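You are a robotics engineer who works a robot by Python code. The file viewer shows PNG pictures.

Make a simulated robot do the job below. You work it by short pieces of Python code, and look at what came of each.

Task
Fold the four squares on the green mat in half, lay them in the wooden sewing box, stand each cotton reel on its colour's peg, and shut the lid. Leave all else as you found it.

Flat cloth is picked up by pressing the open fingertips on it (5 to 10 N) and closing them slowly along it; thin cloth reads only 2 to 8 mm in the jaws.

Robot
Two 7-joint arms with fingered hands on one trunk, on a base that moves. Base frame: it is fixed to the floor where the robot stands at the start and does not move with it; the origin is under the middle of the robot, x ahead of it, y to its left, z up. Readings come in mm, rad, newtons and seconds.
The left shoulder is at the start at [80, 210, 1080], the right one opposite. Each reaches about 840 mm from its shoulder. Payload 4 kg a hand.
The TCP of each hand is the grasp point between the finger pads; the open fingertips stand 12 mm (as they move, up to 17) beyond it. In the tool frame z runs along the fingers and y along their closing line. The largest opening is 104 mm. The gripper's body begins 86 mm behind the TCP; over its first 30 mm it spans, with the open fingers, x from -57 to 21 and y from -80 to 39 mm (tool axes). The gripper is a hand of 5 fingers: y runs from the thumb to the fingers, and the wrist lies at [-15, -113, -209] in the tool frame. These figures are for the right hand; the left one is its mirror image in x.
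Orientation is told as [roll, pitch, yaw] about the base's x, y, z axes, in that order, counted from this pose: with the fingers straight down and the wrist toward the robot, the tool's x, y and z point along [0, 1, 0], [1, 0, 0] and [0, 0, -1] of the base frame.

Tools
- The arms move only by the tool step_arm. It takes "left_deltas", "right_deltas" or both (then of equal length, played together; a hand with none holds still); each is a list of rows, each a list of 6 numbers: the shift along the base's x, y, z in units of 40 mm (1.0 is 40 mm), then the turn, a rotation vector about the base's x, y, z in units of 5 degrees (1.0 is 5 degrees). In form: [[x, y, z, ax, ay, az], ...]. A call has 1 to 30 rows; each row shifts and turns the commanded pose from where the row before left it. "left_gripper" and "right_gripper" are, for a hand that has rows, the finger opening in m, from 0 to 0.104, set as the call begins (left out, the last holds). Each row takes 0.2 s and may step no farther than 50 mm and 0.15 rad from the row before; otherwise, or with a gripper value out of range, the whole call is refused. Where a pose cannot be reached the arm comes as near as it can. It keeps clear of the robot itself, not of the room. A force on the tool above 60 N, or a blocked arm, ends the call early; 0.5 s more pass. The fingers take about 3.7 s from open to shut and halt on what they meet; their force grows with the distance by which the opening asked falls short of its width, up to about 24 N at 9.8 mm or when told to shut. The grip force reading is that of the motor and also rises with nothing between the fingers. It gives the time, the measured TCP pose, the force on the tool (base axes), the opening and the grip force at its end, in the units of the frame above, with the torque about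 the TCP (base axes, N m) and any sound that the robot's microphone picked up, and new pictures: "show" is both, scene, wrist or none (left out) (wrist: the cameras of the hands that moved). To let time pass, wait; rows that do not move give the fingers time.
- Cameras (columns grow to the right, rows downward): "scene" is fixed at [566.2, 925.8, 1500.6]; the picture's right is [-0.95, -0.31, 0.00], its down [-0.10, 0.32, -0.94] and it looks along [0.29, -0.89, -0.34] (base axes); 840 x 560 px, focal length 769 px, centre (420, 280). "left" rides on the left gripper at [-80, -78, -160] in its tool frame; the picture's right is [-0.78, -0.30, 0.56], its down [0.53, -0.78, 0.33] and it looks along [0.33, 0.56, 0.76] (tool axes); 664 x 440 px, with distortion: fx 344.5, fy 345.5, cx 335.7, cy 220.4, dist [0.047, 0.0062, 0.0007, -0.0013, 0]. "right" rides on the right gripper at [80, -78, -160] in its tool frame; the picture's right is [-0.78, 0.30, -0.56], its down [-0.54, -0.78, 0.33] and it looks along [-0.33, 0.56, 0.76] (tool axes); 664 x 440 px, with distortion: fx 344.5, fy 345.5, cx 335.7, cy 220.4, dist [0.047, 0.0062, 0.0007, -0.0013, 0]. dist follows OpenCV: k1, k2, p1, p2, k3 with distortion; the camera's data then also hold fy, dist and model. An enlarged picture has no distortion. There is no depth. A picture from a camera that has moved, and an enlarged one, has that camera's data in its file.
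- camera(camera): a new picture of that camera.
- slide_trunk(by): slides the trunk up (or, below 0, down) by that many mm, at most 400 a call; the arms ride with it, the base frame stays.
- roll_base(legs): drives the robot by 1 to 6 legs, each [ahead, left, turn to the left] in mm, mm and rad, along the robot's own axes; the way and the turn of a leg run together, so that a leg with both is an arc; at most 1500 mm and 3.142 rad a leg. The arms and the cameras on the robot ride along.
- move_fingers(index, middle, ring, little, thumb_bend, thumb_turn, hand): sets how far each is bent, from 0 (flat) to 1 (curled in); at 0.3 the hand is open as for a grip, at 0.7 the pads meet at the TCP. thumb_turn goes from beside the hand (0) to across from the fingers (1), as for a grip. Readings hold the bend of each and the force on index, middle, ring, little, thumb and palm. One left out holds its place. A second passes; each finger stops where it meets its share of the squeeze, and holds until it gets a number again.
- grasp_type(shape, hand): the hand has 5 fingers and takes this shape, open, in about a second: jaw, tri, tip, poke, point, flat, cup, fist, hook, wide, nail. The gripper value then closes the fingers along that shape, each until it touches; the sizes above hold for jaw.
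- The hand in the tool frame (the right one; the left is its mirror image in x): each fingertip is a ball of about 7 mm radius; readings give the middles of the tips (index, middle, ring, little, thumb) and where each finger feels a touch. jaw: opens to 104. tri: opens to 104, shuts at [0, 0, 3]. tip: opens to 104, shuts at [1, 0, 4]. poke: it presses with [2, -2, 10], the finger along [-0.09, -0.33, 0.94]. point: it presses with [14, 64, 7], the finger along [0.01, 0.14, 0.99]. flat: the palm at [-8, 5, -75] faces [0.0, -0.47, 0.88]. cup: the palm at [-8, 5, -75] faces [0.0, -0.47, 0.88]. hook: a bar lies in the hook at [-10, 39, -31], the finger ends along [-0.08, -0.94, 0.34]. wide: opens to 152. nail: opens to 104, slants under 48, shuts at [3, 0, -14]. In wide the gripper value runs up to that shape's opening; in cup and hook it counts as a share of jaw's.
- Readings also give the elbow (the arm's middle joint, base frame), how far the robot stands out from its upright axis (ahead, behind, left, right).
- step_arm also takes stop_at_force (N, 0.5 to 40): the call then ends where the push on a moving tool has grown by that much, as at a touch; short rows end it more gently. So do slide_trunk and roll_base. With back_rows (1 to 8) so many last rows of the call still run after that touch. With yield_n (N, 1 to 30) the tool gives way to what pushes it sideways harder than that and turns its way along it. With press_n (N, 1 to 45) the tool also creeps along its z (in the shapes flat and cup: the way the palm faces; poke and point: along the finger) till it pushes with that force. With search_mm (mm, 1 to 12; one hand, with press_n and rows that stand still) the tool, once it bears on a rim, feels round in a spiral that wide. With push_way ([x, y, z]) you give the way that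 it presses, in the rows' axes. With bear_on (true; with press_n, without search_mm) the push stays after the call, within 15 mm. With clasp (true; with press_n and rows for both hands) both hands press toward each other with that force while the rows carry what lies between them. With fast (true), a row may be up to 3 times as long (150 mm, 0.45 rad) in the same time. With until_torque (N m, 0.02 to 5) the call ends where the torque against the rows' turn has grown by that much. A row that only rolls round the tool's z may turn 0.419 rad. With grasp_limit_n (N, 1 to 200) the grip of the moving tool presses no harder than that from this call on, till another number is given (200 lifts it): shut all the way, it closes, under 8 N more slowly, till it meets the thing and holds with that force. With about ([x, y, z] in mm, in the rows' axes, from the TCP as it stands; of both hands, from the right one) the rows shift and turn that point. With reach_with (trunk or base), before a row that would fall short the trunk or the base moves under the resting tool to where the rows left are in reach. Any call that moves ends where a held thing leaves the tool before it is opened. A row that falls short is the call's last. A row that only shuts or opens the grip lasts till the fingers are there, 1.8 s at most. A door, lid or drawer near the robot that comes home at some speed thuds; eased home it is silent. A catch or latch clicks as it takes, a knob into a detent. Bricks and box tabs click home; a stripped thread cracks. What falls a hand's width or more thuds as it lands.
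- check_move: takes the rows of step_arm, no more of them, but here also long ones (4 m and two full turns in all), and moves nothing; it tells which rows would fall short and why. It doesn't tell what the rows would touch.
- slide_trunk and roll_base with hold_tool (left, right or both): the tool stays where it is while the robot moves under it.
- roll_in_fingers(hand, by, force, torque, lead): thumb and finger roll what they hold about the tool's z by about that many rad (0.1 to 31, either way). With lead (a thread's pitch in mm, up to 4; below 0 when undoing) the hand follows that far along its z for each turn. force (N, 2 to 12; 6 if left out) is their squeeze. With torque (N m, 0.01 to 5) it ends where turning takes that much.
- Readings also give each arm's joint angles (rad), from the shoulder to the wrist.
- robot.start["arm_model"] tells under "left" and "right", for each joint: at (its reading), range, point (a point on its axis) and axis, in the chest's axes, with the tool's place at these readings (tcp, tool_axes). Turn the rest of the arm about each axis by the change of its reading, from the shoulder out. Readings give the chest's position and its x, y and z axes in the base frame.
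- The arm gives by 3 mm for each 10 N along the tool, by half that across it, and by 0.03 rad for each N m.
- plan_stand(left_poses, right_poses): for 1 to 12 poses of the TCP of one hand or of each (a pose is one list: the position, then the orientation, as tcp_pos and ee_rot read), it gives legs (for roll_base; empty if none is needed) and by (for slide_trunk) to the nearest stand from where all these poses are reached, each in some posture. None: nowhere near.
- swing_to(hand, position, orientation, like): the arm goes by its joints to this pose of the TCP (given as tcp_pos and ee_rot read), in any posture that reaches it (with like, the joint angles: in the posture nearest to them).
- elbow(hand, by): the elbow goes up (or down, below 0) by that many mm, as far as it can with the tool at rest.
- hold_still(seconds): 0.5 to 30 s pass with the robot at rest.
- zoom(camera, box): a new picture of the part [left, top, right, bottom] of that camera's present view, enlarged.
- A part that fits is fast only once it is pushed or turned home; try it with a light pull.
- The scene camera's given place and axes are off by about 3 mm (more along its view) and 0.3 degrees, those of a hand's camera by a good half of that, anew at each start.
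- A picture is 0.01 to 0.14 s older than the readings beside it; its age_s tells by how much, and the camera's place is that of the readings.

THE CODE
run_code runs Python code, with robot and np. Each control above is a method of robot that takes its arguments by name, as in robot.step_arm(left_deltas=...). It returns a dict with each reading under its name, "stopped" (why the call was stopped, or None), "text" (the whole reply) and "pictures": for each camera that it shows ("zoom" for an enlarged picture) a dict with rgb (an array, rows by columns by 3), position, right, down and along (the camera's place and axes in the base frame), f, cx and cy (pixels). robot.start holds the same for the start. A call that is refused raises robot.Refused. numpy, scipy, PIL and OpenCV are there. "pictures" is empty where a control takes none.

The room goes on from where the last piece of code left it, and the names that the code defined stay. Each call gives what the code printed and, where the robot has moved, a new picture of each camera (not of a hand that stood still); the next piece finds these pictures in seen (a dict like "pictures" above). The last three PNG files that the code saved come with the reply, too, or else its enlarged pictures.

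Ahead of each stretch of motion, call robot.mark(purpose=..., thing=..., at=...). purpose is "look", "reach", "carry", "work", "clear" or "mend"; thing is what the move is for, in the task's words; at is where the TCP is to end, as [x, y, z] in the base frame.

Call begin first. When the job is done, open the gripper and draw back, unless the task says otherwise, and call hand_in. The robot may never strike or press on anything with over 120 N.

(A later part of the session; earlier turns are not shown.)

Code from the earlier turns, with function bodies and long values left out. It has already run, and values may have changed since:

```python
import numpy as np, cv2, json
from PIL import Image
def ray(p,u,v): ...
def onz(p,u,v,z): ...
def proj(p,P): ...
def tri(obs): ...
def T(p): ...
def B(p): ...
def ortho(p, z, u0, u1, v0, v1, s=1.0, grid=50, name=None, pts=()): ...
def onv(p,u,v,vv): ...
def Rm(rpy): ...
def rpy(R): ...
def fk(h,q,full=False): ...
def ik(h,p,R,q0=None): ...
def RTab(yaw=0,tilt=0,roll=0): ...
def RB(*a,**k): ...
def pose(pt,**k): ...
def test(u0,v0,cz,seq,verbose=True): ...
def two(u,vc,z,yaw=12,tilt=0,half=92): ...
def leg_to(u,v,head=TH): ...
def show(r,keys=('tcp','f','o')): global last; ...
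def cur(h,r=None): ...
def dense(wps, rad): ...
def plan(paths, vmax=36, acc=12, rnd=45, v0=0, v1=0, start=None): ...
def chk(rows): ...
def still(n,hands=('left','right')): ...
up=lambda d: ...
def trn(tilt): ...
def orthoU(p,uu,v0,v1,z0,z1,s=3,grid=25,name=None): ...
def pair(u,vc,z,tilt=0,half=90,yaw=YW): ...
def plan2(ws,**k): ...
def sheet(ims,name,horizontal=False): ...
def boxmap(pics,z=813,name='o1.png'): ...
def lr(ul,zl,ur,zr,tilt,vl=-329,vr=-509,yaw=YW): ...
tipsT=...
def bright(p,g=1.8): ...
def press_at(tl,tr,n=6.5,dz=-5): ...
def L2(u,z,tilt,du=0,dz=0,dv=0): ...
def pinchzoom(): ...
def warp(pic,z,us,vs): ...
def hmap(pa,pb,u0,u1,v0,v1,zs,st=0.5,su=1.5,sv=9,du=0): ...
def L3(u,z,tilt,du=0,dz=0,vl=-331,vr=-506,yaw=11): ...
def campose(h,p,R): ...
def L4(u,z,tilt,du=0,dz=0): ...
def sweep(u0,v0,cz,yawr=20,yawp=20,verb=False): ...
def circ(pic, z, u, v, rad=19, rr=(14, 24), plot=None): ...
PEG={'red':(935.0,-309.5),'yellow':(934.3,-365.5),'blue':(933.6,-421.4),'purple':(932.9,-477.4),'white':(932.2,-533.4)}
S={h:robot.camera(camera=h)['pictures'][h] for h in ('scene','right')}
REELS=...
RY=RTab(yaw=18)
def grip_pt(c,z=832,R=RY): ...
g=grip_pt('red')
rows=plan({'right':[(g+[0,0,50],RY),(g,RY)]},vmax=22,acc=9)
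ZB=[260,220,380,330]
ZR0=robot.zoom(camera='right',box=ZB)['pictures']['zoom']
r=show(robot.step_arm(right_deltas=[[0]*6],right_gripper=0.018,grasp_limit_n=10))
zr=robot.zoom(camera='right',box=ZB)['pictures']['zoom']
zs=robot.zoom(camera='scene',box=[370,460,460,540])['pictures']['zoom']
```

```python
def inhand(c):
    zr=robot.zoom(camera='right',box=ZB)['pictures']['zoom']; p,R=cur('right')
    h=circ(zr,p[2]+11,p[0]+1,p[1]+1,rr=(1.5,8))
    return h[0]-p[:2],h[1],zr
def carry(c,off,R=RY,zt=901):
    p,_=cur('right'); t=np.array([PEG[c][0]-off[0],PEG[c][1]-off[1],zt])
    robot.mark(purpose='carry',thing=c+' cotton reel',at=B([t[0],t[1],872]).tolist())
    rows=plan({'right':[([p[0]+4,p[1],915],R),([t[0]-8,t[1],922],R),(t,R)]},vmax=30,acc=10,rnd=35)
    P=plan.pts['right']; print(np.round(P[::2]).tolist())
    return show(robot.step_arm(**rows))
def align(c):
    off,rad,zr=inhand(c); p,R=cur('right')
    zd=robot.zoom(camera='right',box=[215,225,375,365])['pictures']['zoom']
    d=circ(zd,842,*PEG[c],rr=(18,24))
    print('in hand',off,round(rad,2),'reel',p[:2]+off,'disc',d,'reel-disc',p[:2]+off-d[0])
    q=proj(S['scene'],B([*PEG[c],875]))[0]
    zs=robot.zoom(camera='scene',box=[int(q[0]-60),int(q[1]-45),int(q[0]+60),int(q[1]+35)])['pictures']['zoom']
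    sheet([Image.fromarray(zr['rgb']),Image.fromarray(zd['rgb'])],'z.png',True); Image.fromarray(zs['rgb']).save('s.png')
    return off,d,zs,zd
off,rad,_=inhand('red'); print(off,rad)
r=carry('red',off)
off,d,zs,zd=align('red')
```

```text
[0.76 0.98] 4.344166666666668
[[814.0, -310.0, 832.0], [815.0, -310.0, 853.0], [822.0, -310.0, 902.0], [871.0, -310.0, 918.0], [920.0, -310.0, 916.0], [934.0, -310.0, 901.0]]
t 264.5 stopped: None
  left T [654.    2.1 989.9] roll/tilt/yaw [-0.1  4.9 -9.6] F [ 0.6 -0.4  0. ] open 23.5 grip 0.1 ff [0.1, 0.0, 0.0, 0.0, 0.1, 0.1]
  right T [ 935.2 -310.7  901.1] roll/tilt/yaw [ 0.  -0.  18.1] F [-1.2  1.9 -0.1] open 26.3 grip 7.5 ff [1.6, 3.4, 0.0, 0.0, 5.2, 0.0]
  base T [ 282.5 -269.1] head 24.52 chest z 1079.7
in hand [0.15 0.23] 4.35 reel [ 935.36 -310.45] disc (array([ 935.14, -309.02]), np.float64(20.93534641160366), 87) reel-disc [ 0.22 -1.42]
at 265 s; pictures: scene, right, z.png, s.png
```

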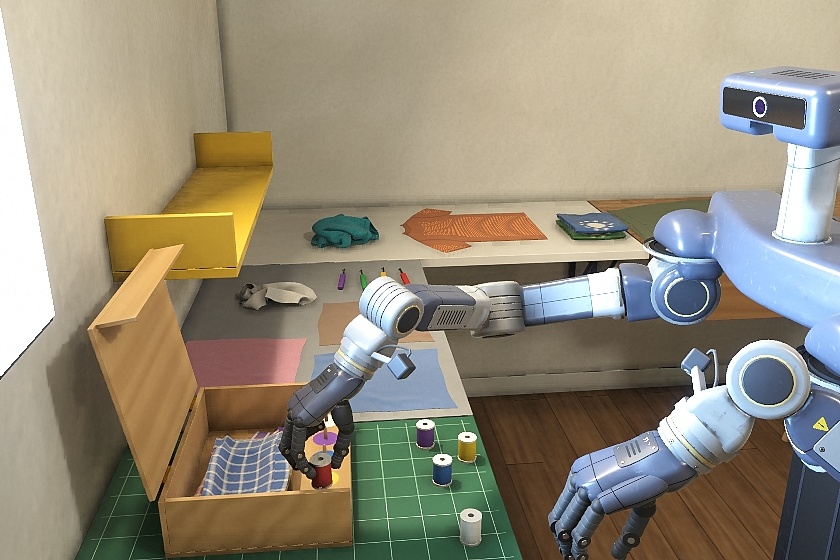

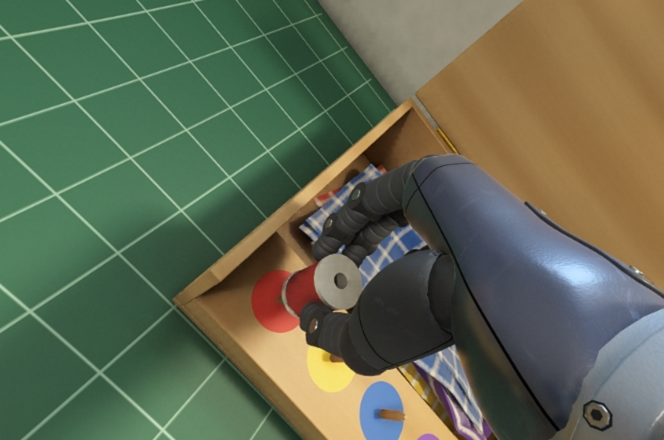

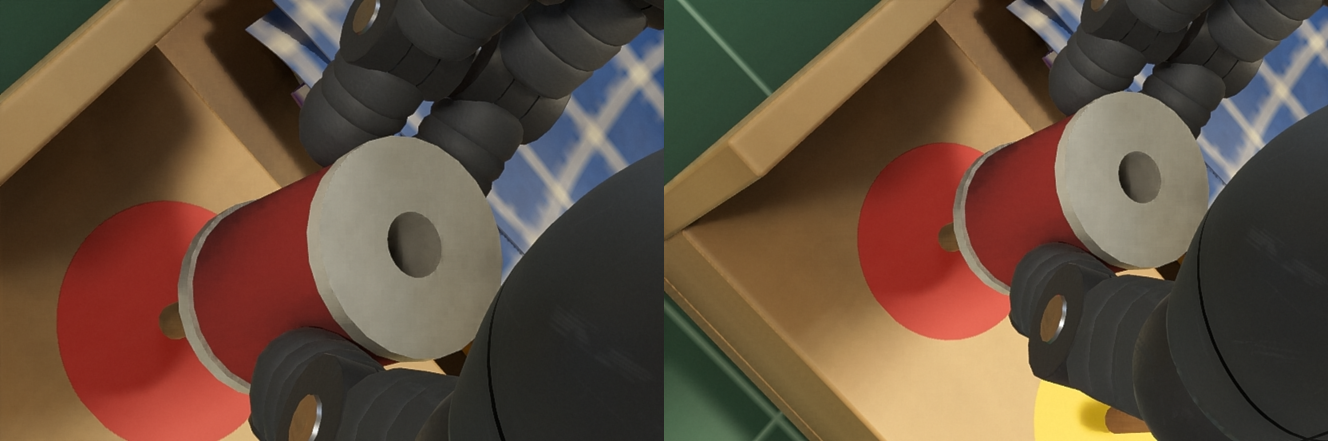

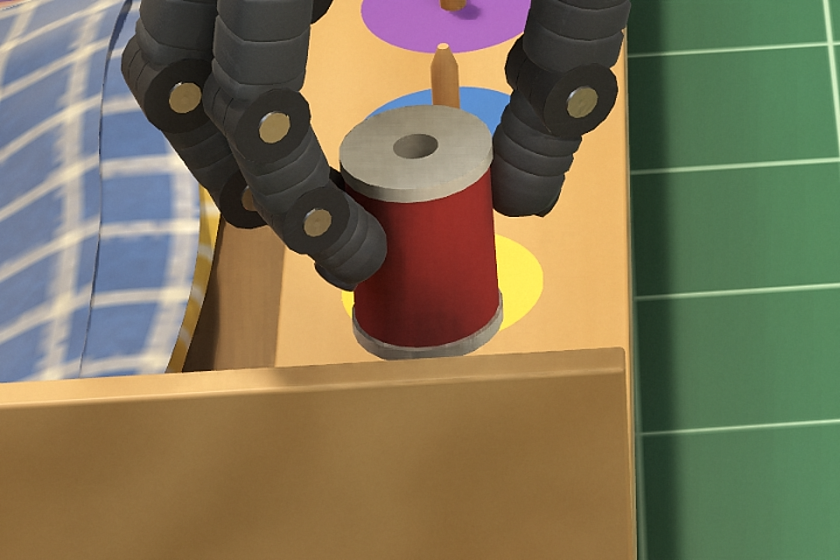

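```python
def lower(dx,zend=871.3):
    p,R=cur('right'); n=5; dz=zend-p[2]
    fr=np.array([.14,.2,.24,.24,.18])
    rows=[up([dx[0] if i==0 else 0,dx[1] if i==0 else 0,dz*f]) for i,f in enumerate(fr)]
    r=show(robot.step_arm(right_deltas=rows,stop_at_force=7))
    zr=robot.zoom(camera='right',box=[245,215,385,340])['pictures']['zoom']; p,R=cur('right')
    print('hole',circ(zr,p[2]+11,p[0]+1,p[1]+1,rr=(1.5,8)))
    return r
r=lower([-0.8,0.8])
```

```text
t 266.2 stopped: None
  left T [653.9   2.1 989.9] roll/tilt/yaw [-0.1  4.9 -9.6] F [ 0.6 -0.3  0. ] open 23.5 grip 0.1 ff [0.0, 0.0, 0.0, 0.0, 0.0, 0.0]
  right T [ 933.9 -309.9  871.2] roll/tilt/yaw [ 0.1  0.1 18.1] F [-0.2  1.7  1.7] open 26.6 grip 7.3 ff [1.6, 3.5, 0.0, 0.0, 5.4, 0.1]
  base T [ 282.5 -269.1] head 24.52 chest z 1079.7
hole (array([ 933.99, -309.77]), np.float64(4.365000000000002), 120)
at 266 s; pictures: scene, right, 406_zoom.png
```

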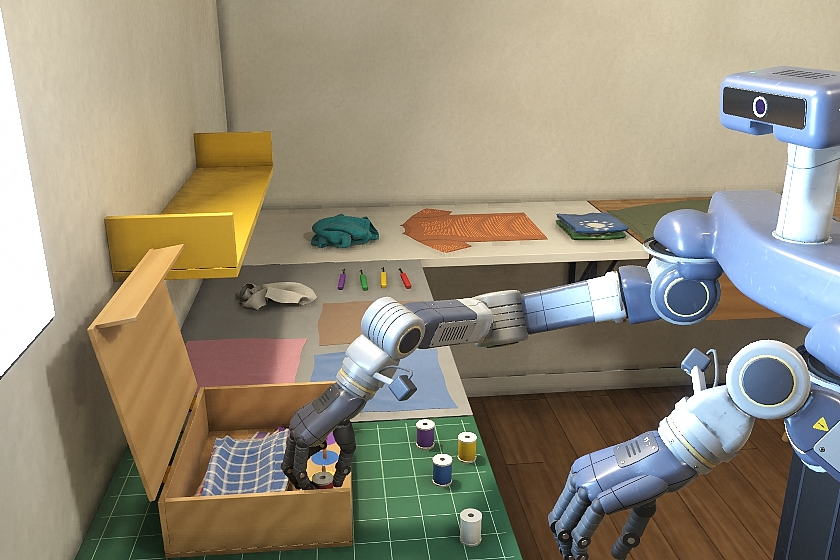

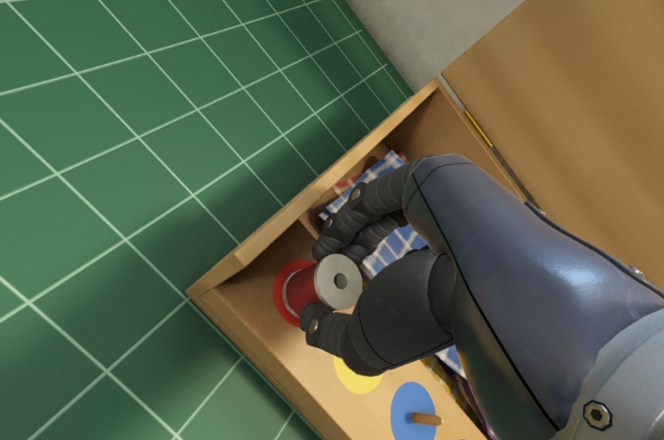

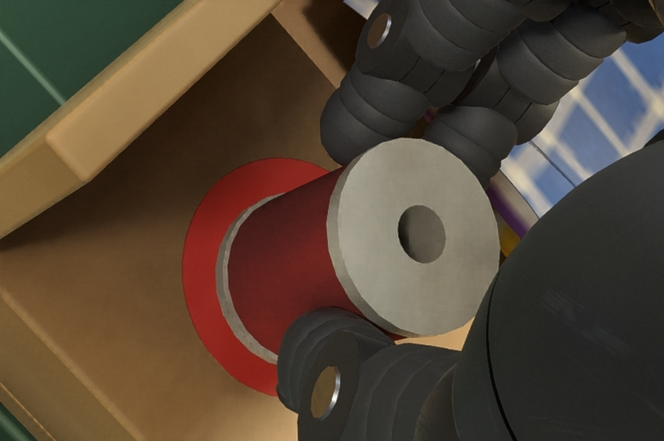

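```python
def release(c):
    p,R=cur('right')
    robot.mark(purpose='clear',thing=c+' cotton reel',at=B([p[0],p[1],915]).tolist())
    return show(robot.step_arm(right_deltas=[[0]*6],right_gripper=0.046))
def goto(c,R=RY):
    p,R0_=cur('right'); g=grip_pt(c,R=R)
    robot.mark(purpose='reach',thing=c+' cotton reel',at=B(g).tolist())
    rows=plan({'right':[([p[0],p[1],926],R0_),([g[0]+3,g[1],905],R),(g,R)]},vmax=34,acc=11,rnd=[30,42])
    P=plan.pts['right']; print(np.round(P[::2]).tolist())
    k=robot.check_move(**rows)
    if 'every row is in reach' not in k['text']: print(k['text']); raise RuntimeError('reach')
    r=show(robot.step_arm(**rows))
    zr=robot.zoom(camera='right',box=ZB)['pictures']['zoom']; p,Rn=cur('right')
    h=circ(zr,843,*REELS[c],rr=(1.5,8)); e=h[0]-p[:2]-1.0*Rn[:2,1]
    print('reel seen',h,'off grip centre',e, 'elbow',np.round(T(np.array(r['right_elbow']))))
    return e
def grip():
    r=show(robot.step_arm(right_deltas=[[0]*6],right_gripper=0.018,grasp_limit_n=10)); return r
r=release('red')
e=goto('yellow')
if np.linalg.norm(e)<2.0:
    r=grip(); off,rad,zr=inhand('yellow'); print(off,rad)
zs=robot.zoom(camera='scene',box=[280,400,500,540])['pictures']['zoom']
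sheet([Image.fromarray(zr['rgb'])],'z.png',True); Image.fromarray(zs['rgb']).save('s.png')
```

```text
t 267.8 stopped: None
  left T [654.    2.1 989.9] roll/tilt/yaw [-0.1  4.9 -9.6] F [ 0.6 -0.3  0. ] open 23.5 grip 0.1 ff [0.1, 0.0, 0.0, 0.1, 0.0, 0.0]
  right T [ 933.9 -310.   870.8] roll/tilt/yaw [ 0.1  0.1 18.1] F [-0.   1.7  0.5] open 45.9 grip 0.1 ff [0.0, 0.0, 0.0, 0.0, 0.1, 0.1]
  base T [ 282.5 -269.1] head 24.52 chest z 1079.7
[[934.0, -310.0, 871.0], [934.0, -310.0, 896.0], [897.0, -334.0, 923.0], [841.0, -370.0, 917.0], [786.0, -406.0, 912.0], [731.0, -442.0, 906.0], [705.0, -458.0, 858.0], [704.0, -458.0, 832.0]]
t 270.9 stopped: None
  left T [654.    1.5 990.1] roll/tilt/yaw [-0.1  4.9 -9.6] F [ 1.4 -0.6  0.2] open 23.5 grip 0.1 ff [0.0, 0.0, 0.1, 0.0, 0.1, 0.0]
  right T [ 703.8 -458.   832.2] roll/tilt/yaw [-0.2 -0.3 18. ] F [-0.   0.2  0.4] open 45.4 grip 0.1 ff [0.1, 0.0, 0.0, 0.1, 0.0, 0.0]
  base T [ 282.5 -269.1] head 24.52 chest z 1078.7
reel seen (array([ 703.49, -456.55]), np.float64(4.294166666666668), 120) off grip centre [-1.24  1.13] elbow [ 431. -710.  898.]
t 272.2 stopped: None
  left T [654.    1.5 990.1] roll/tilt/yaw [-0.1  4.9 -9.6] F [ 1.4 -0.6  0.3] open 23.5 grip 0.0 ff [0.0, 0.0, 0.1, 0.1, 0.0, 0.0]
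  right T [ 703.9 -458.2  832.6] roll/tilt/yaw [-0.3 -0.2 18. ] F [-0.1  0.3  0.4] open 22.7 grip 6.7 ff [3.2, 2.8, 0.1, 0.0, 5.2, 0.1]
  base T [ 282.5 -269.1] head 24.52 chest z 1078.8
[-0.01 -0.26] 4.360833333333335
at 272 s; pictures: scene, right, z.png, s.png
```

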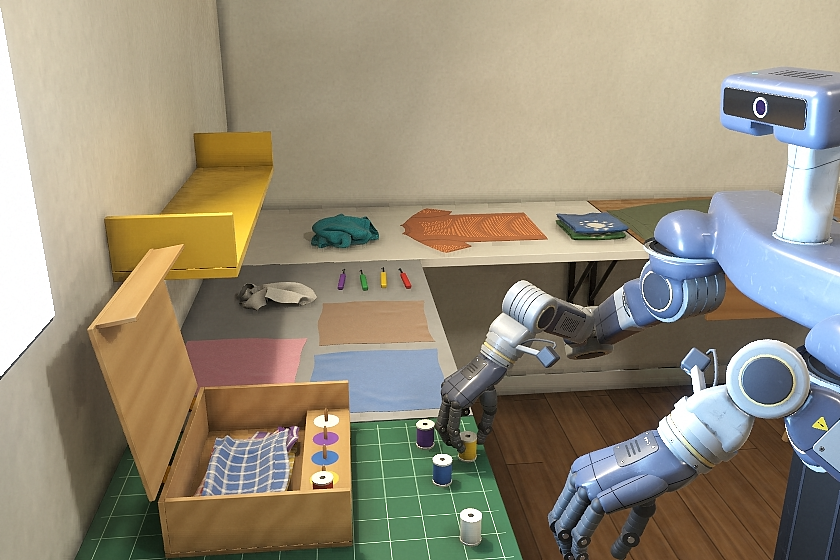

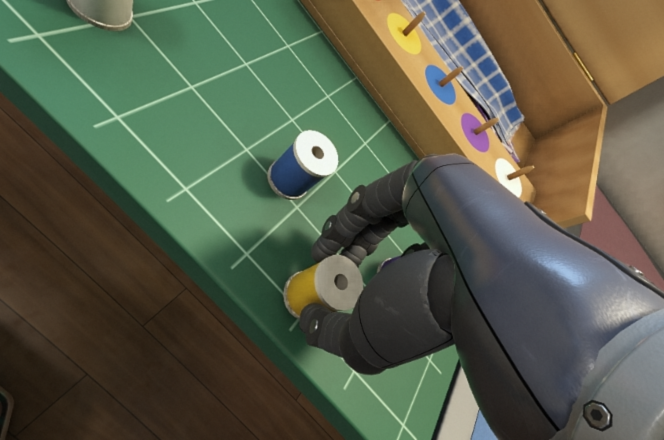

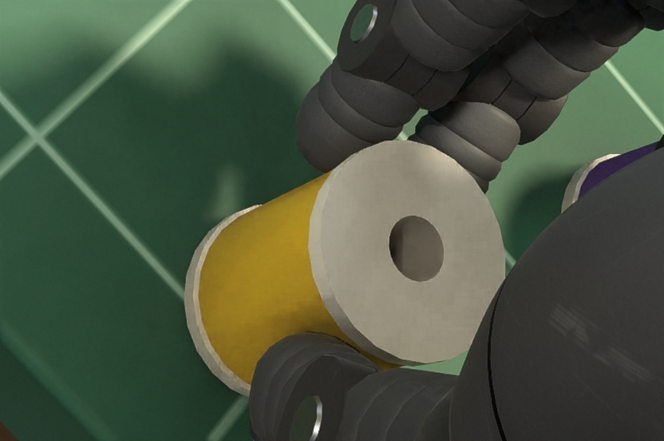

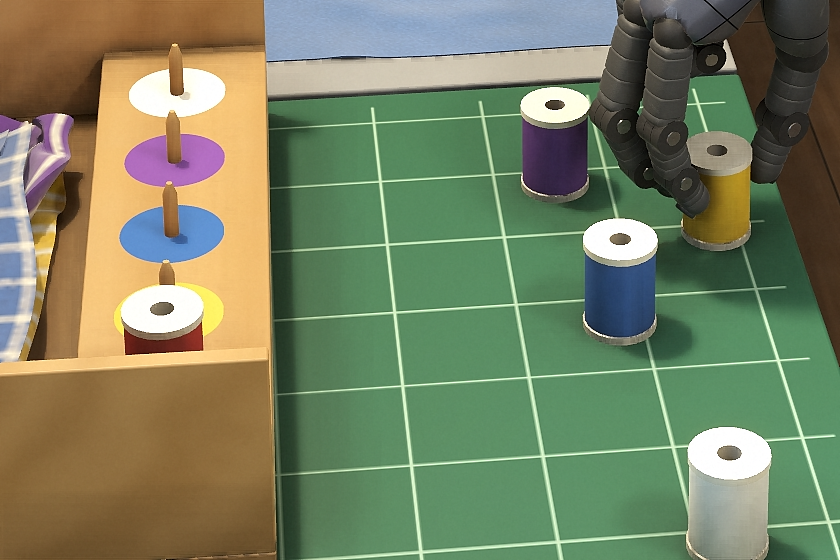

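```python
PEG={k:(v[0]+0.1,v[1]+0.4) for k,v in PEG.items()}
r=carry('yellow',off+[0.4,0.3])
off,d,zs,zd=align('yellow')
```

```text
[[704.0, -458.0, 833.0], [705.0, -458.0, 855.0], [716.0, -455.0, 907.0], [766.0, -433.0, 917.0], [818.0, -411.0, 919.0], [870.0, -389.0, 920.0], [920.0, -369.0, 917.0], [934.0, -365.0, 901.0]]
t 275.4 stopped: None
  left T [653.9   1.9 989.9] roll/tilt/yaw [-0.1  4.9 -9.6] F [ 0.7 -0.9  0.5] open 23.5 grip 0.0 ff [0.0, 0.1, 0.0, 0.0, 0.0, 0.1]
  right T [ 934.5 -365.2  899.8] roll/tilt/yaw [ 0.1 -0.2 18. ] F [-0.1  1.2  0.2] open 22.7 grip 7.1 ff [2.9, 2.6, 0.1, 0.0, 5.1, 0.0]
  base T [ 282.5 -269.1] head 24.52 chest z 1079.1
in hand [ 0.23 -0.92] 4.33 reel [ 934.73 -366.14] disc (array([ 934.41, -365.37]), np.float64(20.90683189383174), 82) reel-disc [ 0.32 -0.77]
at 275 s; pictures: scene, right, z.png, s.png
```

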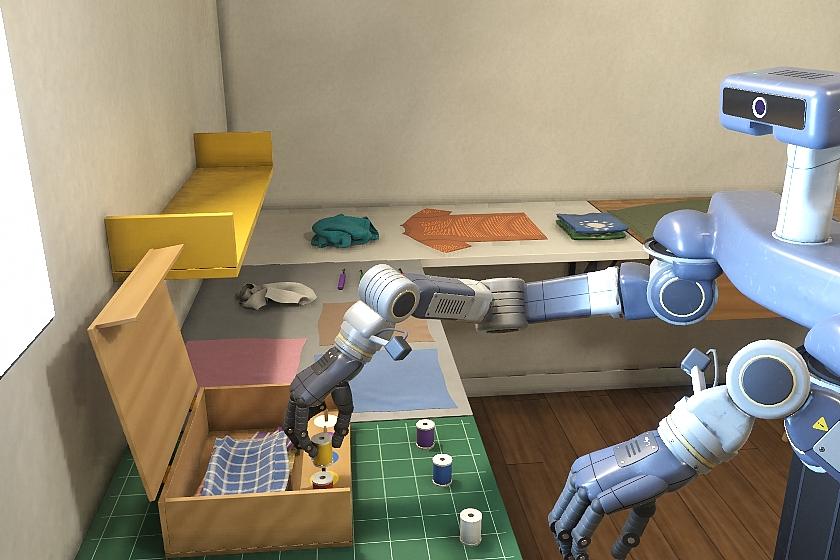

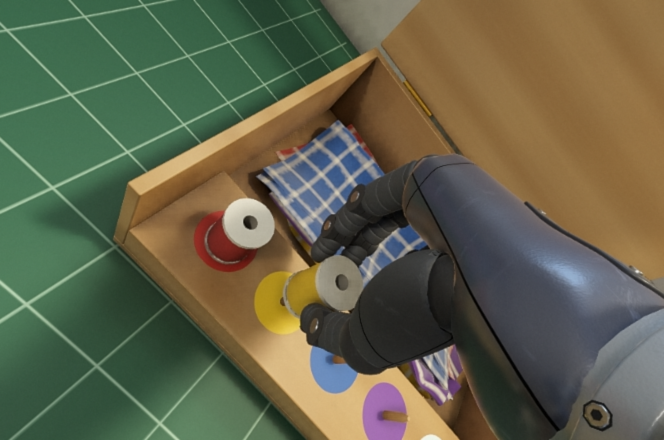

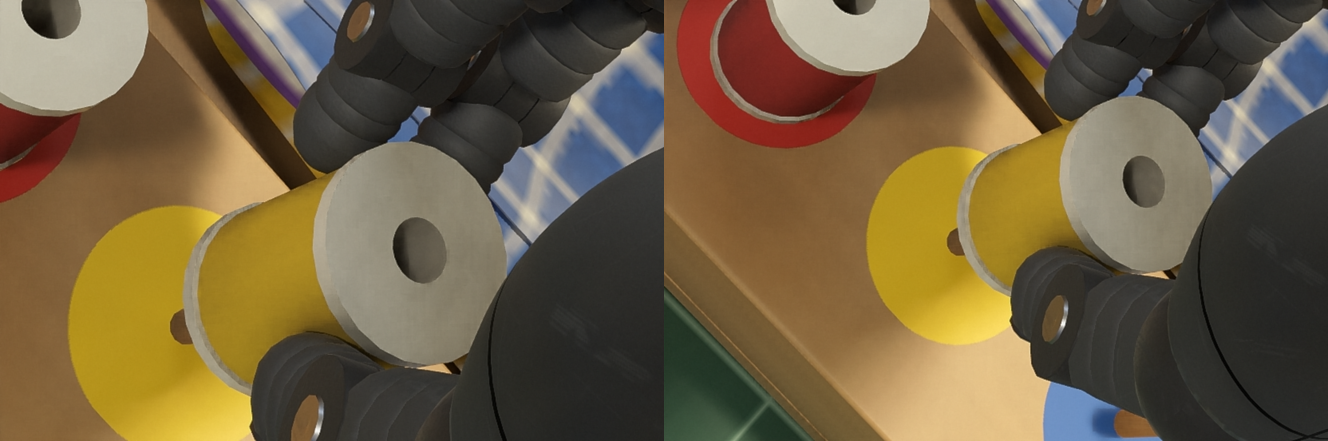

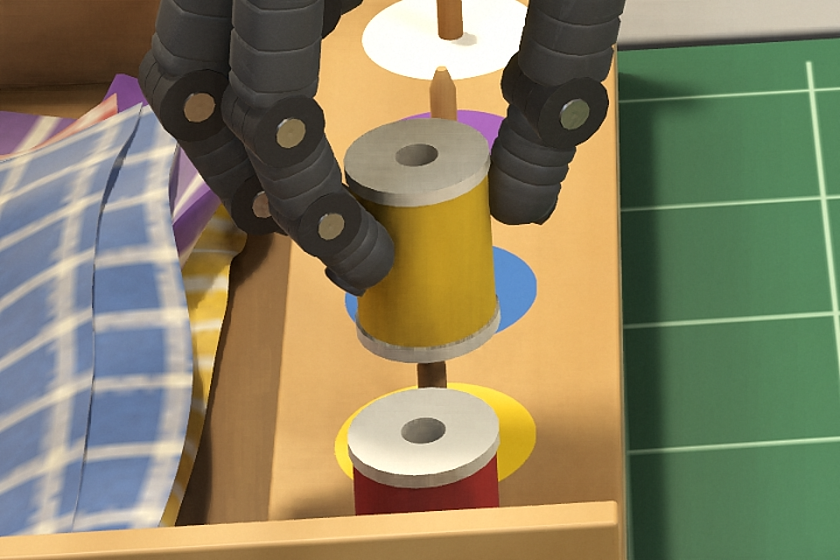

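```python
def seated(r):
    p,_=cur('right'); f=np.array(r['right_force'])
    ok=r['stopped'] is None and p[2]<872.6 and f[2]<7
    print('seated',ok); return ok
def fetch(c,R=RY,Rp=RY):
    e=goto(c,R)
    if np.linalg.norm(e)>2.5: print('off centre, stop'); return None
    r=grip(); off,rad,zr=inhand(c); print('in hand',off,rad)
    if r['right_grip_force']<4 or np.linalg.norm(off)>3: print('grip odd, stop'); return None
    r=carry(c,off+[0.4,0.2],Rp)
    return align(c)
r=lower([-0.4,0.4],871.5)
if seated(r):
    release('yellow'); res=fetch('blue')
```

```text
t 277.0 stopped: None
  left T [654.    1.9 990. ] roll/tilt/yaw [-0.1  4.9 -9.6] F [ 0.7 -0.9  0.5] open 23.5 grip 0.1 ff [0.1, 0.0, 0.0, 0.1, 0.1, 0.0]
  right T [ 933.9 -364.3  871.7] roll/tilt/yaw [ 0.2 -0.  18. ] F [-0.1  1.8  0.9] open 23.0 grip 7.3 ff [2.7, 2.7, 0.1, 0.0, 5.3, 0.0]
  base T [ 282.5 -269.1] head 24.52 chest z 1079.1
hole (array([ 933.99, -365.1 ]), np.float64(4.323333333333333), 120)
seated True
t 278.6 stopped: None
  left T [654.    1.9 990. ] roll/tilt/yaw [-0.1  4.9 -9.6] F [ 0.7 -0.9  0.5] open 23.5 grip 0.1 ff [0.1, 0.1, 0.0, 0.1, 0.0, 0.0]
  right T [ 933.8 -364.4  871.5] roll/tilt/yaw [ 0.2 -0.1 18. ] F [0.1 1.6 0.1] open 45.1 grip 0.0 ff [0.0, 0.1, 0.1, 0.0, 0.0, 0.0]
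  base T [ 282.5 -269.1] head 24.52 chest z 1079.1
[[934.0, -364.0, 872.0], [934.0, -364.0, 895.0], [896.0, -372.0, 921.0], [836.0, -383.0, 914.0], [777.0, -394.0, 904.0], [754.0, -398.0, 856.0], [753.0, -398.0, 832.0]]
t 281.4 stopped: None
  left T [654.    1.7 990. ] roll/tilt/yaw [-0.1  4.9 -9.6] F [ 0.7 -0.9  0.6] open 23.5 grip 0.0 ff [0.1, 0.0, 0.0, 0.1, 0.0, 0.0]
  right T [ 752.7 -397.7  831.9] roll/tilt/yaw [ 0.2 -0.1 18. ] F [-1.7  1.1 -1.1] open 45.4 grip 0.1 ff [0.0, 0.1, 0.0, 0.0, 0.1, 0.1]
  base T [ 282.5 -269.1] head 24.52 chest z 1079.6
reel seen (array([ 752.74, -396.78]), np.float64(4.319166666666667), 120) off grip centre [-0.94  0.61] elbow [ 511. -687.  921.]
t 282.5 stopped: None
  left T [654.    1.7 990. ] roll/tilt/yaw [-0.1  4.9 -9.6] F [ 0.6 -0.8  0.6] open 23.5 grip 0.1 ff [0.0, 0.0, 0.1, 0.1, 0.1, 0.1]
  right T [ 752.9 -397.9  832.3] roll/tilt/yaw [ 0.1 -0.1 18. ] F [-1.8  1.1 -1. ] open 25.8 grip 9.6 ff [3.3, 4.1, 0.0, 0.0, 7.2, 0.0]
  base T [ 282.5 -269.1] head 24.52 chest z 1079.6
in hand [0.41 0.27] 4.381666666666667
[[753.0, -398.0, 832.0], [754.0, -398.0, 854.0], [763.0, -399.0, 904.0], [814.0, -406.0, 917.0], [868.0, -413.0, 920.0], [919.0, -420.0, 917.0], [933.0, -421.0, 901.0]]
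t 285.6 stopped: None
  left T [654.    1.7 989.9] roll/tilt/yaw [-0.1  4.9 -9.6] F [ 0.3 -0.3  0.3] open 23.5 grip 0.0 ff [0.0, 0.0, 0.1, 0.0, 0.1, 0.0]
  right T [ 933.6 -421.6  900.7] roll/tilt/yaw [-0.1  0.2 18. ] F [-0.7  0.6  0.4] open 25.2 grip 10.1 ff [3.7, 4.8, 0.1, 0.0, 7.9, 0.0]
  base T [ 282.5 -269.1] head 24.52 chest z 1078.7
in hand [-0.17 -0.37] 4.38 reel [ 933.43 -422.01] disc (array([ 934.07, -421.94]), np.float64(21.010014130269422), 84) reel-disc [-0.64 -0.07]
at 286 s; pictures: scene, right, z.png, s.png
```

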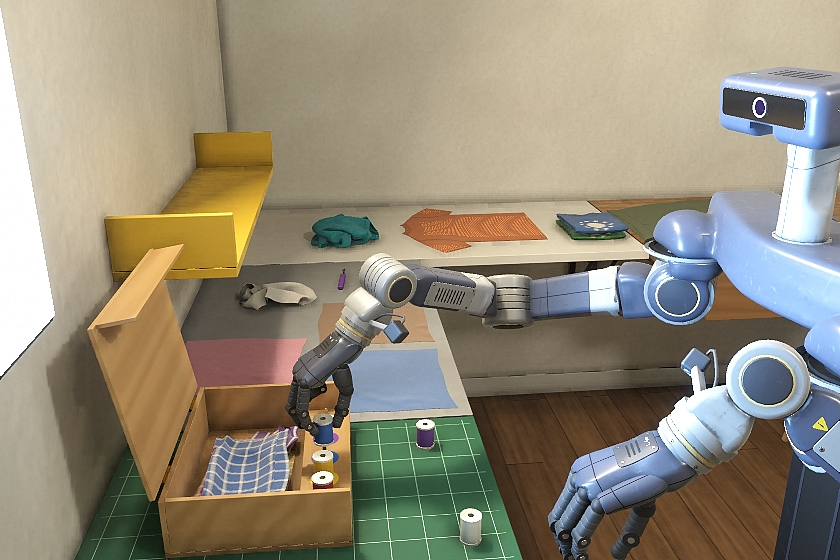

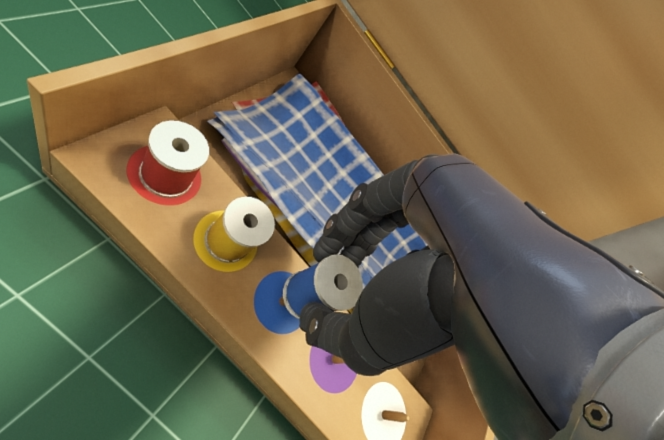

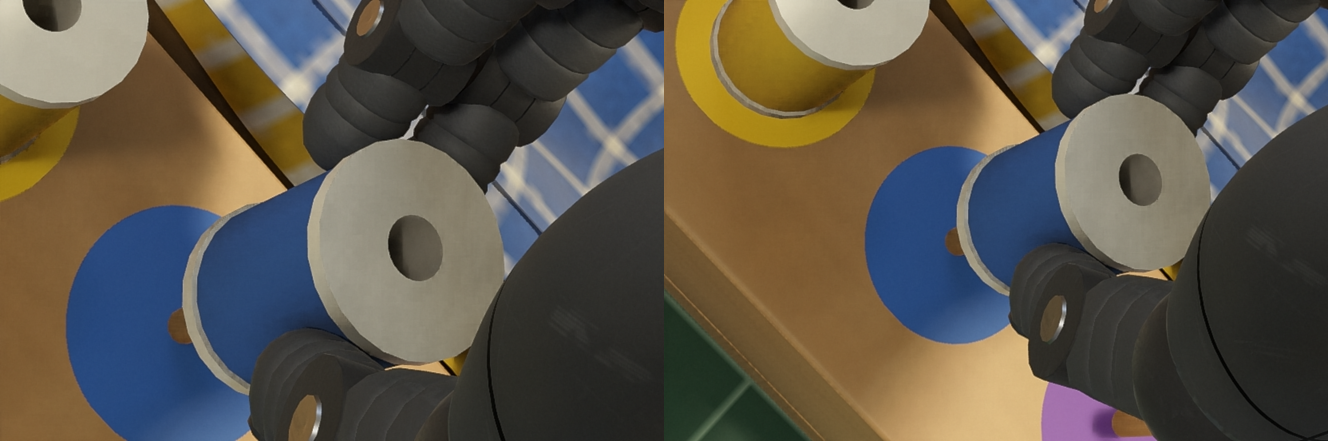

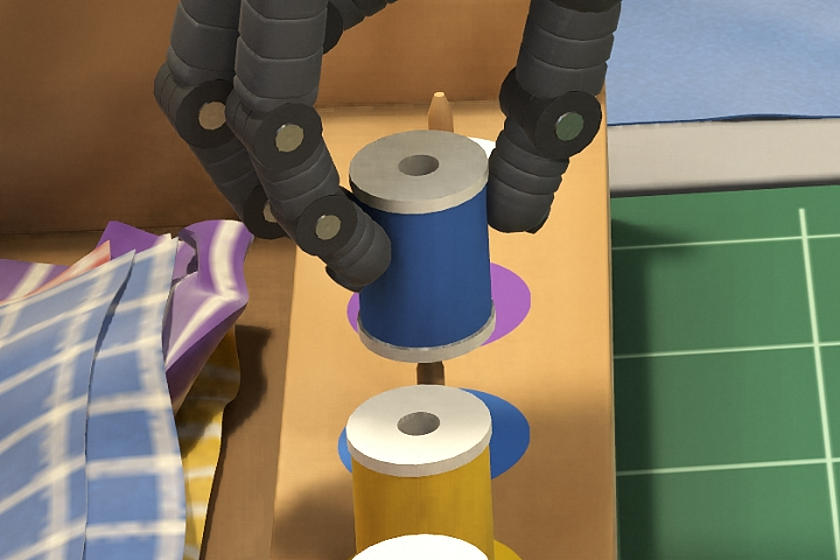

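```python
REELS['purple']=(767.0,-504.0); PEG['purple']=(933.3,-477.8); PEG['white']=(932.6,-533.8)
r=lower([0.2,0.0],871.5)
if seated(r):
    release('blue'); res=fetch('purple')
```

```text
t 287.2 stopped: None
  left T [654.    1.7 990. ] roll/tilt/yaw [-0.1  4.9 -9.6] F [ 0.2 -0.4  0.3] open 23.5 grip 0.1 ff [0.1, 0.0, 0.0, 0.0, 0.0, 0.1]
  right T [ 933.4 -422.   871.8] roll/tilt/yaw [ 0.   0.3 18. ] F [-1.   1.2  0.7] open 23.8 grip 10.0 ff [3.6, 4.4, 0.1, 0.0, 7.8, 0.1]
  base T [ 282.5 -269.1] head 24.52 chest z 1078.8
hole (array([ 933.17, -422.25]), np.float64(4.350833333333334), 120)
seated True
t 288.8 stopped: None
  left T [654.    1.7 990. ] roll/tilt/yaw [-0.1  4.9 -9.6] F [ 0.3 -0.3  0.3] open 23.5 grip 0.1 ff [0.1, 0.1, 0.0, 0.0, 0.1, 0.1]
  right T [ 933.4 -422.2  872. ] roll/tilt/yaw [-0.1  0.2 18. ] F [-0.9  0.7  0.9] open 45.9 grip 0.0 ff [0.0, 0.0, 0.0, 0.1, 0.0, 0.0]
  base T [ 282.5 -269.1] head 24.52 chest z 1078.8
[[933.0, -422.0, 872.0], [933.0, -422.0, 896.0], [898.0, -440.0, 921.0], [843.0, -467.0, 914.0], [789.0, -494.0, 904.0], [767.0, -504.0, 856.0], [766.0, -504.0, 832.0]]
t 291.8 stopped: None
  left T [653.9   1.4 990.1] roll/tilt/yaw [ 0.   4.9 -9.6] F [ 0.1  0.  -0.4] open 23.5 grip 0.0 ff [0.1, 0.1, 0.1, 0.0, 0.0, 0.1]
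  right T [ 765.9 -504.3  831.5] roll/tilt/yaw [ 0.1  0.1 17.9] F [-0.2 -0.2  0. ] open 45.9 grip 0.1 ff [0.0, 0.1, 0.0, 0.1, 0.0, 0.0]
  base T [ 282.5 -269.1] head 24.52 chest z 1078.8
reel seen (array([ 767.73, -504.6 ]), np.float64(4.345833333333334), 120) off grip centre [ 0.83 -0.63] elbow [ 443. -709.  903.]
t 293.1 stopped: None
  left T [653.9   1.4 990.1] roll/tilt/yaw [-0.1  4.9 -9.6] F [ 0.2  0.  -0.4] open 23.5 grip 0.1 ff [0.0, 0.1, 0.0, 0.0, 0.2, 0.1]
  right T [ 766.  -504.3  831.7] roll/tilt/yaw [ 0.1  0.1 17.9] F [-0.3 -0.2 -0.1] open 22.7 grip 7.1 ff [3.2, 5.5, 0.1, 0.1, 8.4, 0.0]
  base T [ 282.5 -269.1] head 24.52 chest z 1078.8
in hand [-0.09 -1.04] 4.38
[[766.0, -504.0, 832.0], [767.0, -504.0, 855.0], [779.0, -503.0, 908.0], [835.0, -493.0, 918.0], [892.0, -483.0, 920.0], [930.0, -477.0, 907.0]]
t 295.7 stopped: None
  left T [654.    1.5 990. ] roll/tilt/yaw [ 0.   4.9 -9.6] F [ 0.3  0.1 -0.1] open 23.5 grip 0.1 ff [0.0, 0.0, 0.0, 0.1, 0.0, 0.0]
  right T [ 932.9 -476.9  901.3] roll/tilt/yaw [ 0.1 -0.  17.9] F [-0.1  1.3 -0.7] open 24.1 grip 9.6 ff [2.8, 6.2, 0.1, 0.0, 8.4, 0.1]
  base T [ 282.5 -269.1] head 24.52 chest z 1079.0
in hand [-0.04 -1.42] 4.3 reel [ 932.88 -478.28] disc (array([ 933.48, -476.99]), np.float64(20.93986410030839), 84) reel-disc [-0.59 -1.28]
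at 296 s; pictures: scene, right, z.png, s.png
```

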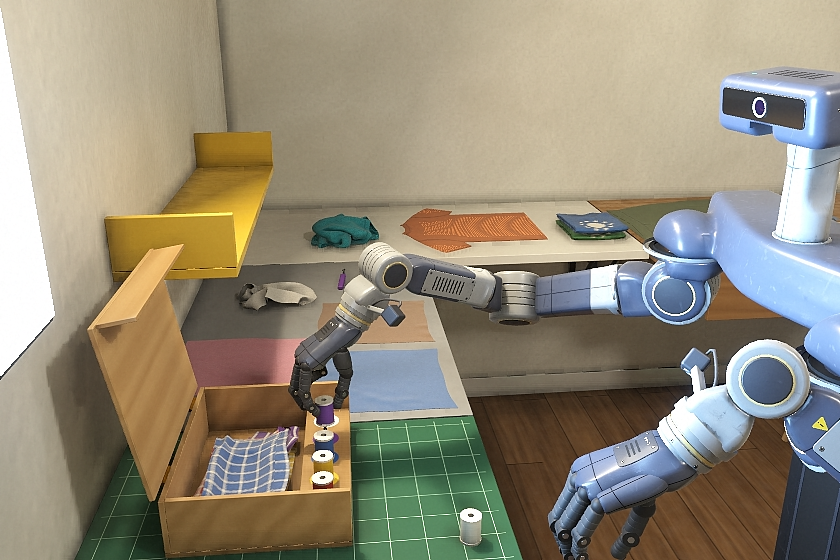

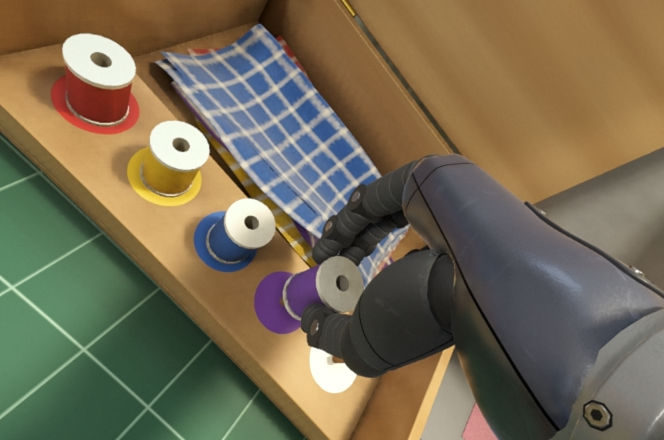

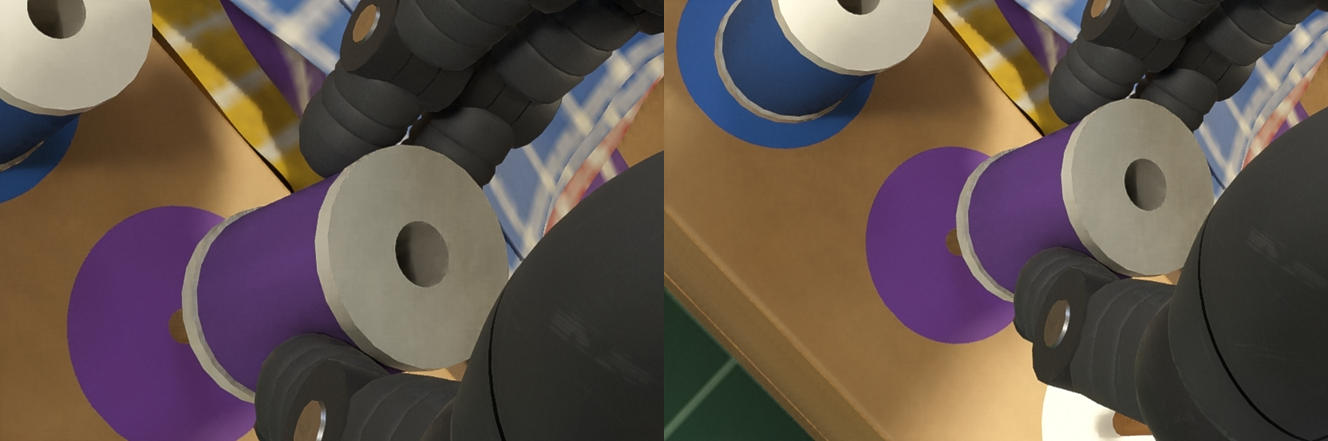

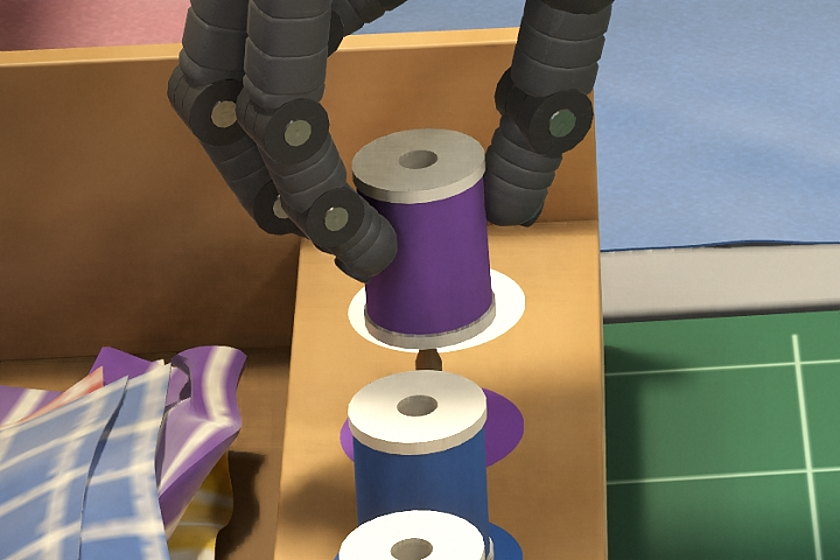

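```python
def carry(c,off,R=RY,zt=901):
    p,_=cur('right'); t=np.array([PEG[c][0]-off[0],PEG[c][1]-off[1],zt])
    robot.mark(purpose='carry',thing=c+' cotton reel',at=B([t[0],t[1],872]).tolist())
    rows=plan({'right':[([p[0]+6,p[1]-10,912],R),([880,t[1]+12,924],R),([t[0]-4,t[1],921],R),(t,R)]},vmax=32,acc=10,rnd=[40,40,18])
    P=plan.pts['right']; print(np.round(P[::2]).tolist())
    return show(robot.step_arm(**rows))
PEG['white']=(932.8,-533.3); REELS['white']=(733.2,-257.2)
r=lower([0.6,0.4],871.3)
if seated(r):
    release('purple'); res=fetch('white')
```

```text
t 297.2 stopped: None
  left T [654.    1.6 990.1] roll/tilt/yaw [-0.1  4.9 -9.6] F [ 0.3  0.1 -0.1] open 23.5 grip 0.1 ff [0.0, 0.0, 0.0, 0.0, 0.1, 0.1]
  right T [ 934.  -476.4  871.2] roll/tilt/yaw [ 0.1  0.1 17.9] F [0.2 0.5 2.2] open 24.1 grip 9.7 ff [2.7, 6.3, 0.1, 0.0, 8.6, 0.0]
  base T [ 282.5 -269.1] head 24.52 chest z 1079.1
hole (array([ 934.03, -477.72]), np.float64(4.319166666666668), 120)
seated True
t 298.8 stopped: None
  left T [654.    1.6 990. ] roll/tilt/yaw [-0.1  4.9 -9.6] F [ 0.2  0.1 -0.1] open 23.5 grip 0.1 ff [0.0, 0.2, 0.0, 0.0, 0.1, 0.0]
  right T [ 933.8 -476.6  870.9] roll/tilt/yaw [ 0.1  0.1 17.9] F [-0.  -0.1  0.8] open 46.2 grip 0.2 ff [0.1, 0.2, 0.0, 0.0, 0.0, 0.0]
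  base T [ 282.5 -269.1] head 24.52 chest z 1079.0
[[934.0, -477.0, 871.0], [934.0, -477.0, 896.0], [905.0, -445.0, 923.0], [862.0, -397.0, 918.0], [818.0, -349.0, 914.0], [775.0, -301.0, 909.0], [737.0, -260.0, 885.0], [733.0, -258.0, 839.0]]
t 302.2 stopped: None
  left T [653.9   2.2 989.9] roll/tilt/yaw [-0.1  4.9 -9.6] F [ 0.1  0.6 -0.4] open 23.5 grip 0.1 ff [0.1, 0.1, 0.0, 0.1, 0.1, 0.1]
  right T [ 732.  -256.8  831.8] roll/tilt/yaw [-0.1 -0.1 17.9] F [1.2 1.7 0.3] open 46.5 grip 0.0 ff [0.0, 0.1, 0.0, 0.1, 0.0, 0.1]
  base T [ 282.5 -269.1] head 24.52 chest z 1078.5
reel seen (array([ 732.49, -256.62]), np.float64(4.335833333333335), 120) off grip centre [-0.45 -0.15] elbow [ 610. -593.  951.]
t 303.5 stopped: None
  left T [653.9   2.2 989.9] roll/tilt/yaw [-0.1  4.9 -9.6] F [ 0.2  0.6 -0.3] open 23.5 grip 0.0 ff [0.0, 0.1, 0.0, 0.1, 0.0, 0.0]
  right T [ 732.1 -256.7  832.2] roll/tilt/yaw [-0.1 -0.  17.9] F [1.  1.5 0.2] open 24.9 grip 6.9 ff [2.2, 4.1, 0.1, 0.0, 6.2, 0.0]
  base T [ 282.5 -269.1] head 24.52 chest z 1078.5
in hand [ 0.29 -0.21] 4.361666666666667
[[732.0, -257.0, 832.0], [734.0, -259.0, 854.0], [743.0, -276.0, 904.0], [771.0, -326.0, 915.0], [800.0, -378.0, 917.0], [829.0, -430.0, 920.0], [858.0, -482.0, 922.0], [897.0, -525.0, 923.0], [931.0, -533.0, 907.0]]
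t 307.4 stopped: None
  left T [654.1   1.5 990.1] roll/tilt/yaw [ 0.   4.9 -9.6] F [ 0.1  0.4 -1.4] open 23.5 grip 0.0 ff [0.0, 0.0, 0.0, 0.1, 0.0, 0.0]
  right T [ 933.1 -534.1  900.4] roll/tilt/yaw [-0.1 -0.1 17.9] F [ 0.1  2.  -0.2] open 23.2 grip 7.0 ff [1.5, 4.5, 0.0, 0.0, 5.9, 0.0]
  base T [ 282.5 -269.1] head 24.52 chest z 1079.1
in hand [-0.42  0.02] 4.36 reel [ 932.66 -534.08] disc (array([ 932.77, -533.09]), np.float64(20.99213497375616), 90) reel-disc [-0.11 -0.99]
at 307 s; pictures: scene, right, z.png, s.png
```

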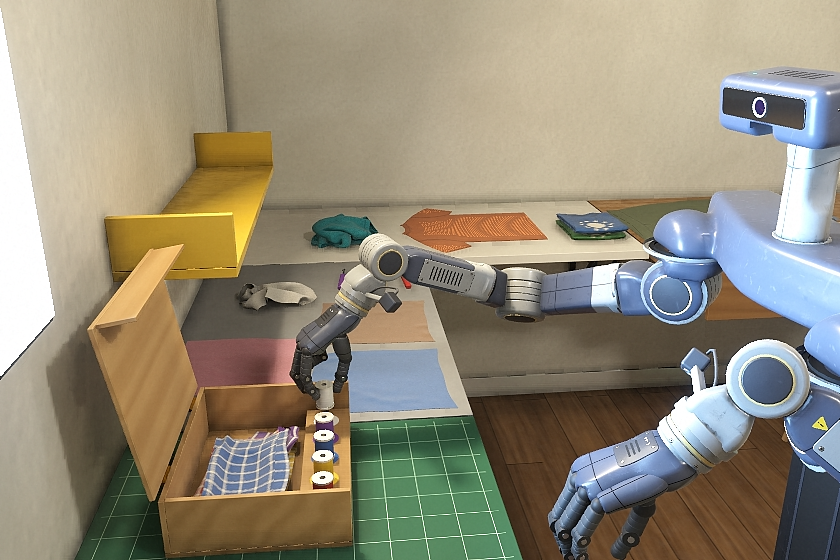

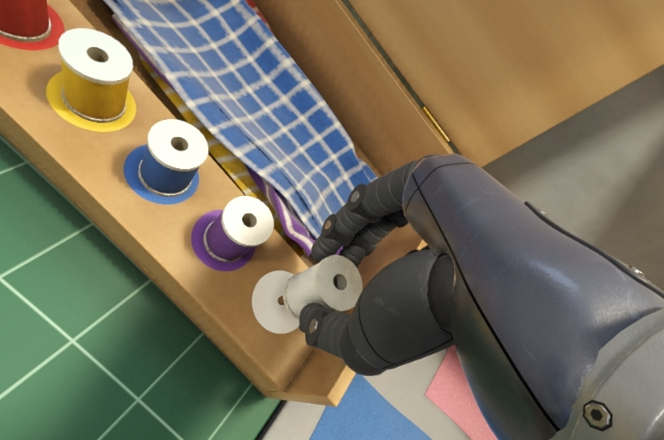

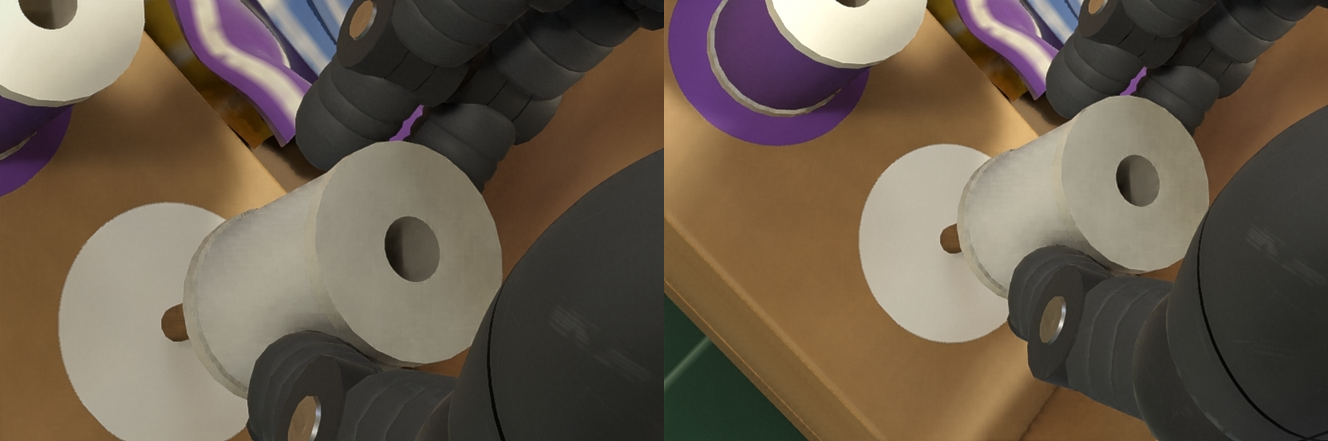

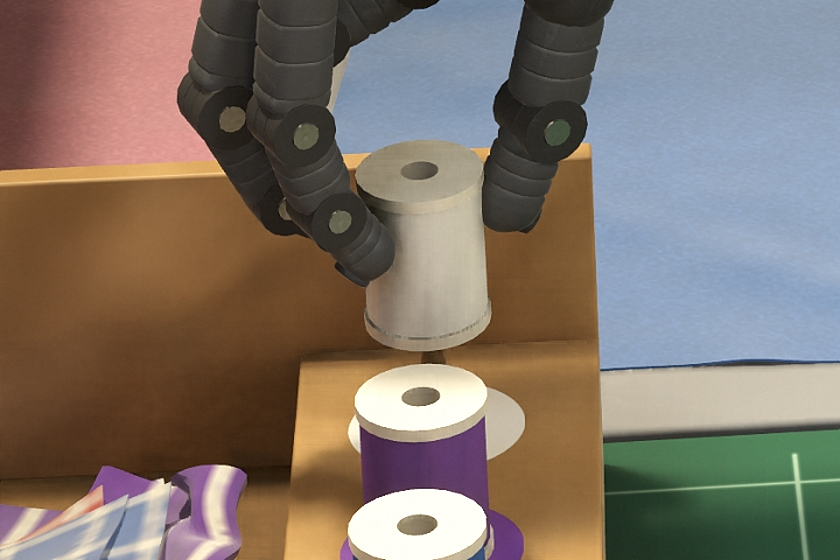

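```python
r=lower([-0.2,1.1],871.5)
if seated(r): release('white')
zl=robot.zoom(camera='scene',box=[60,230,230,350])['pictures']['zoom']
zh=robot.zoom(camera='scene',box=[120,370,380,560])['pictures']['zoom']
Image.fromarray(zl['rgb']).save('a.png'); Image.fromarray(zh['rgb']).save('b.png')
```

```text
t 309.1 stopped: None
  left T [653.9   1.4 990.1] roll/tilt/yaw [-0.1  4.9 -9.6] F [ 0.1  0.4 -1.3] open 23.5 grip 0.0 ff [0.0, 0.1, 0.0, 0.0, 0.0, 0.0]
  right T [ 932.3 -533.   872.4] roll/tilt/yaw [-0.1 -0.  17.9] F [1.2 1.7 1.1] open 23.2 grip 7.1 ff [1.6, 4.5, 0.0, 0.1, 5.9, 0.1]
  base T [ 282.5 -269.1] head 24.52 chest z 1079.1
hole (array([ 931.76, -532.96]), np.float64(4.355), 120)
seated True
t 310.9 stopped: None
  left T [654.    1.5 990.1] roll/tilt/yaw [ 0.   4.9 -9.6] F [ 0.   0.3 -1.4] open 23.5 grip 0.0 ff [0.1, 0.1, 0.0, 0.0, 0.0, 0.1]
  right T [ 932.2 -532.8  872.2] roll/tilt/yaw [-0.1 -0.  17.9] F [1.2 1.7 0.9] open 45.4 grip 0.0 ff [0.0, 0.1, 0.0, 0.0, 0.0, 0.0]
  base T [ 282.5 -269.1] head 24.52 chest z 1079.1
at 311 s; pictures: scene, right, a.png, b.png
```

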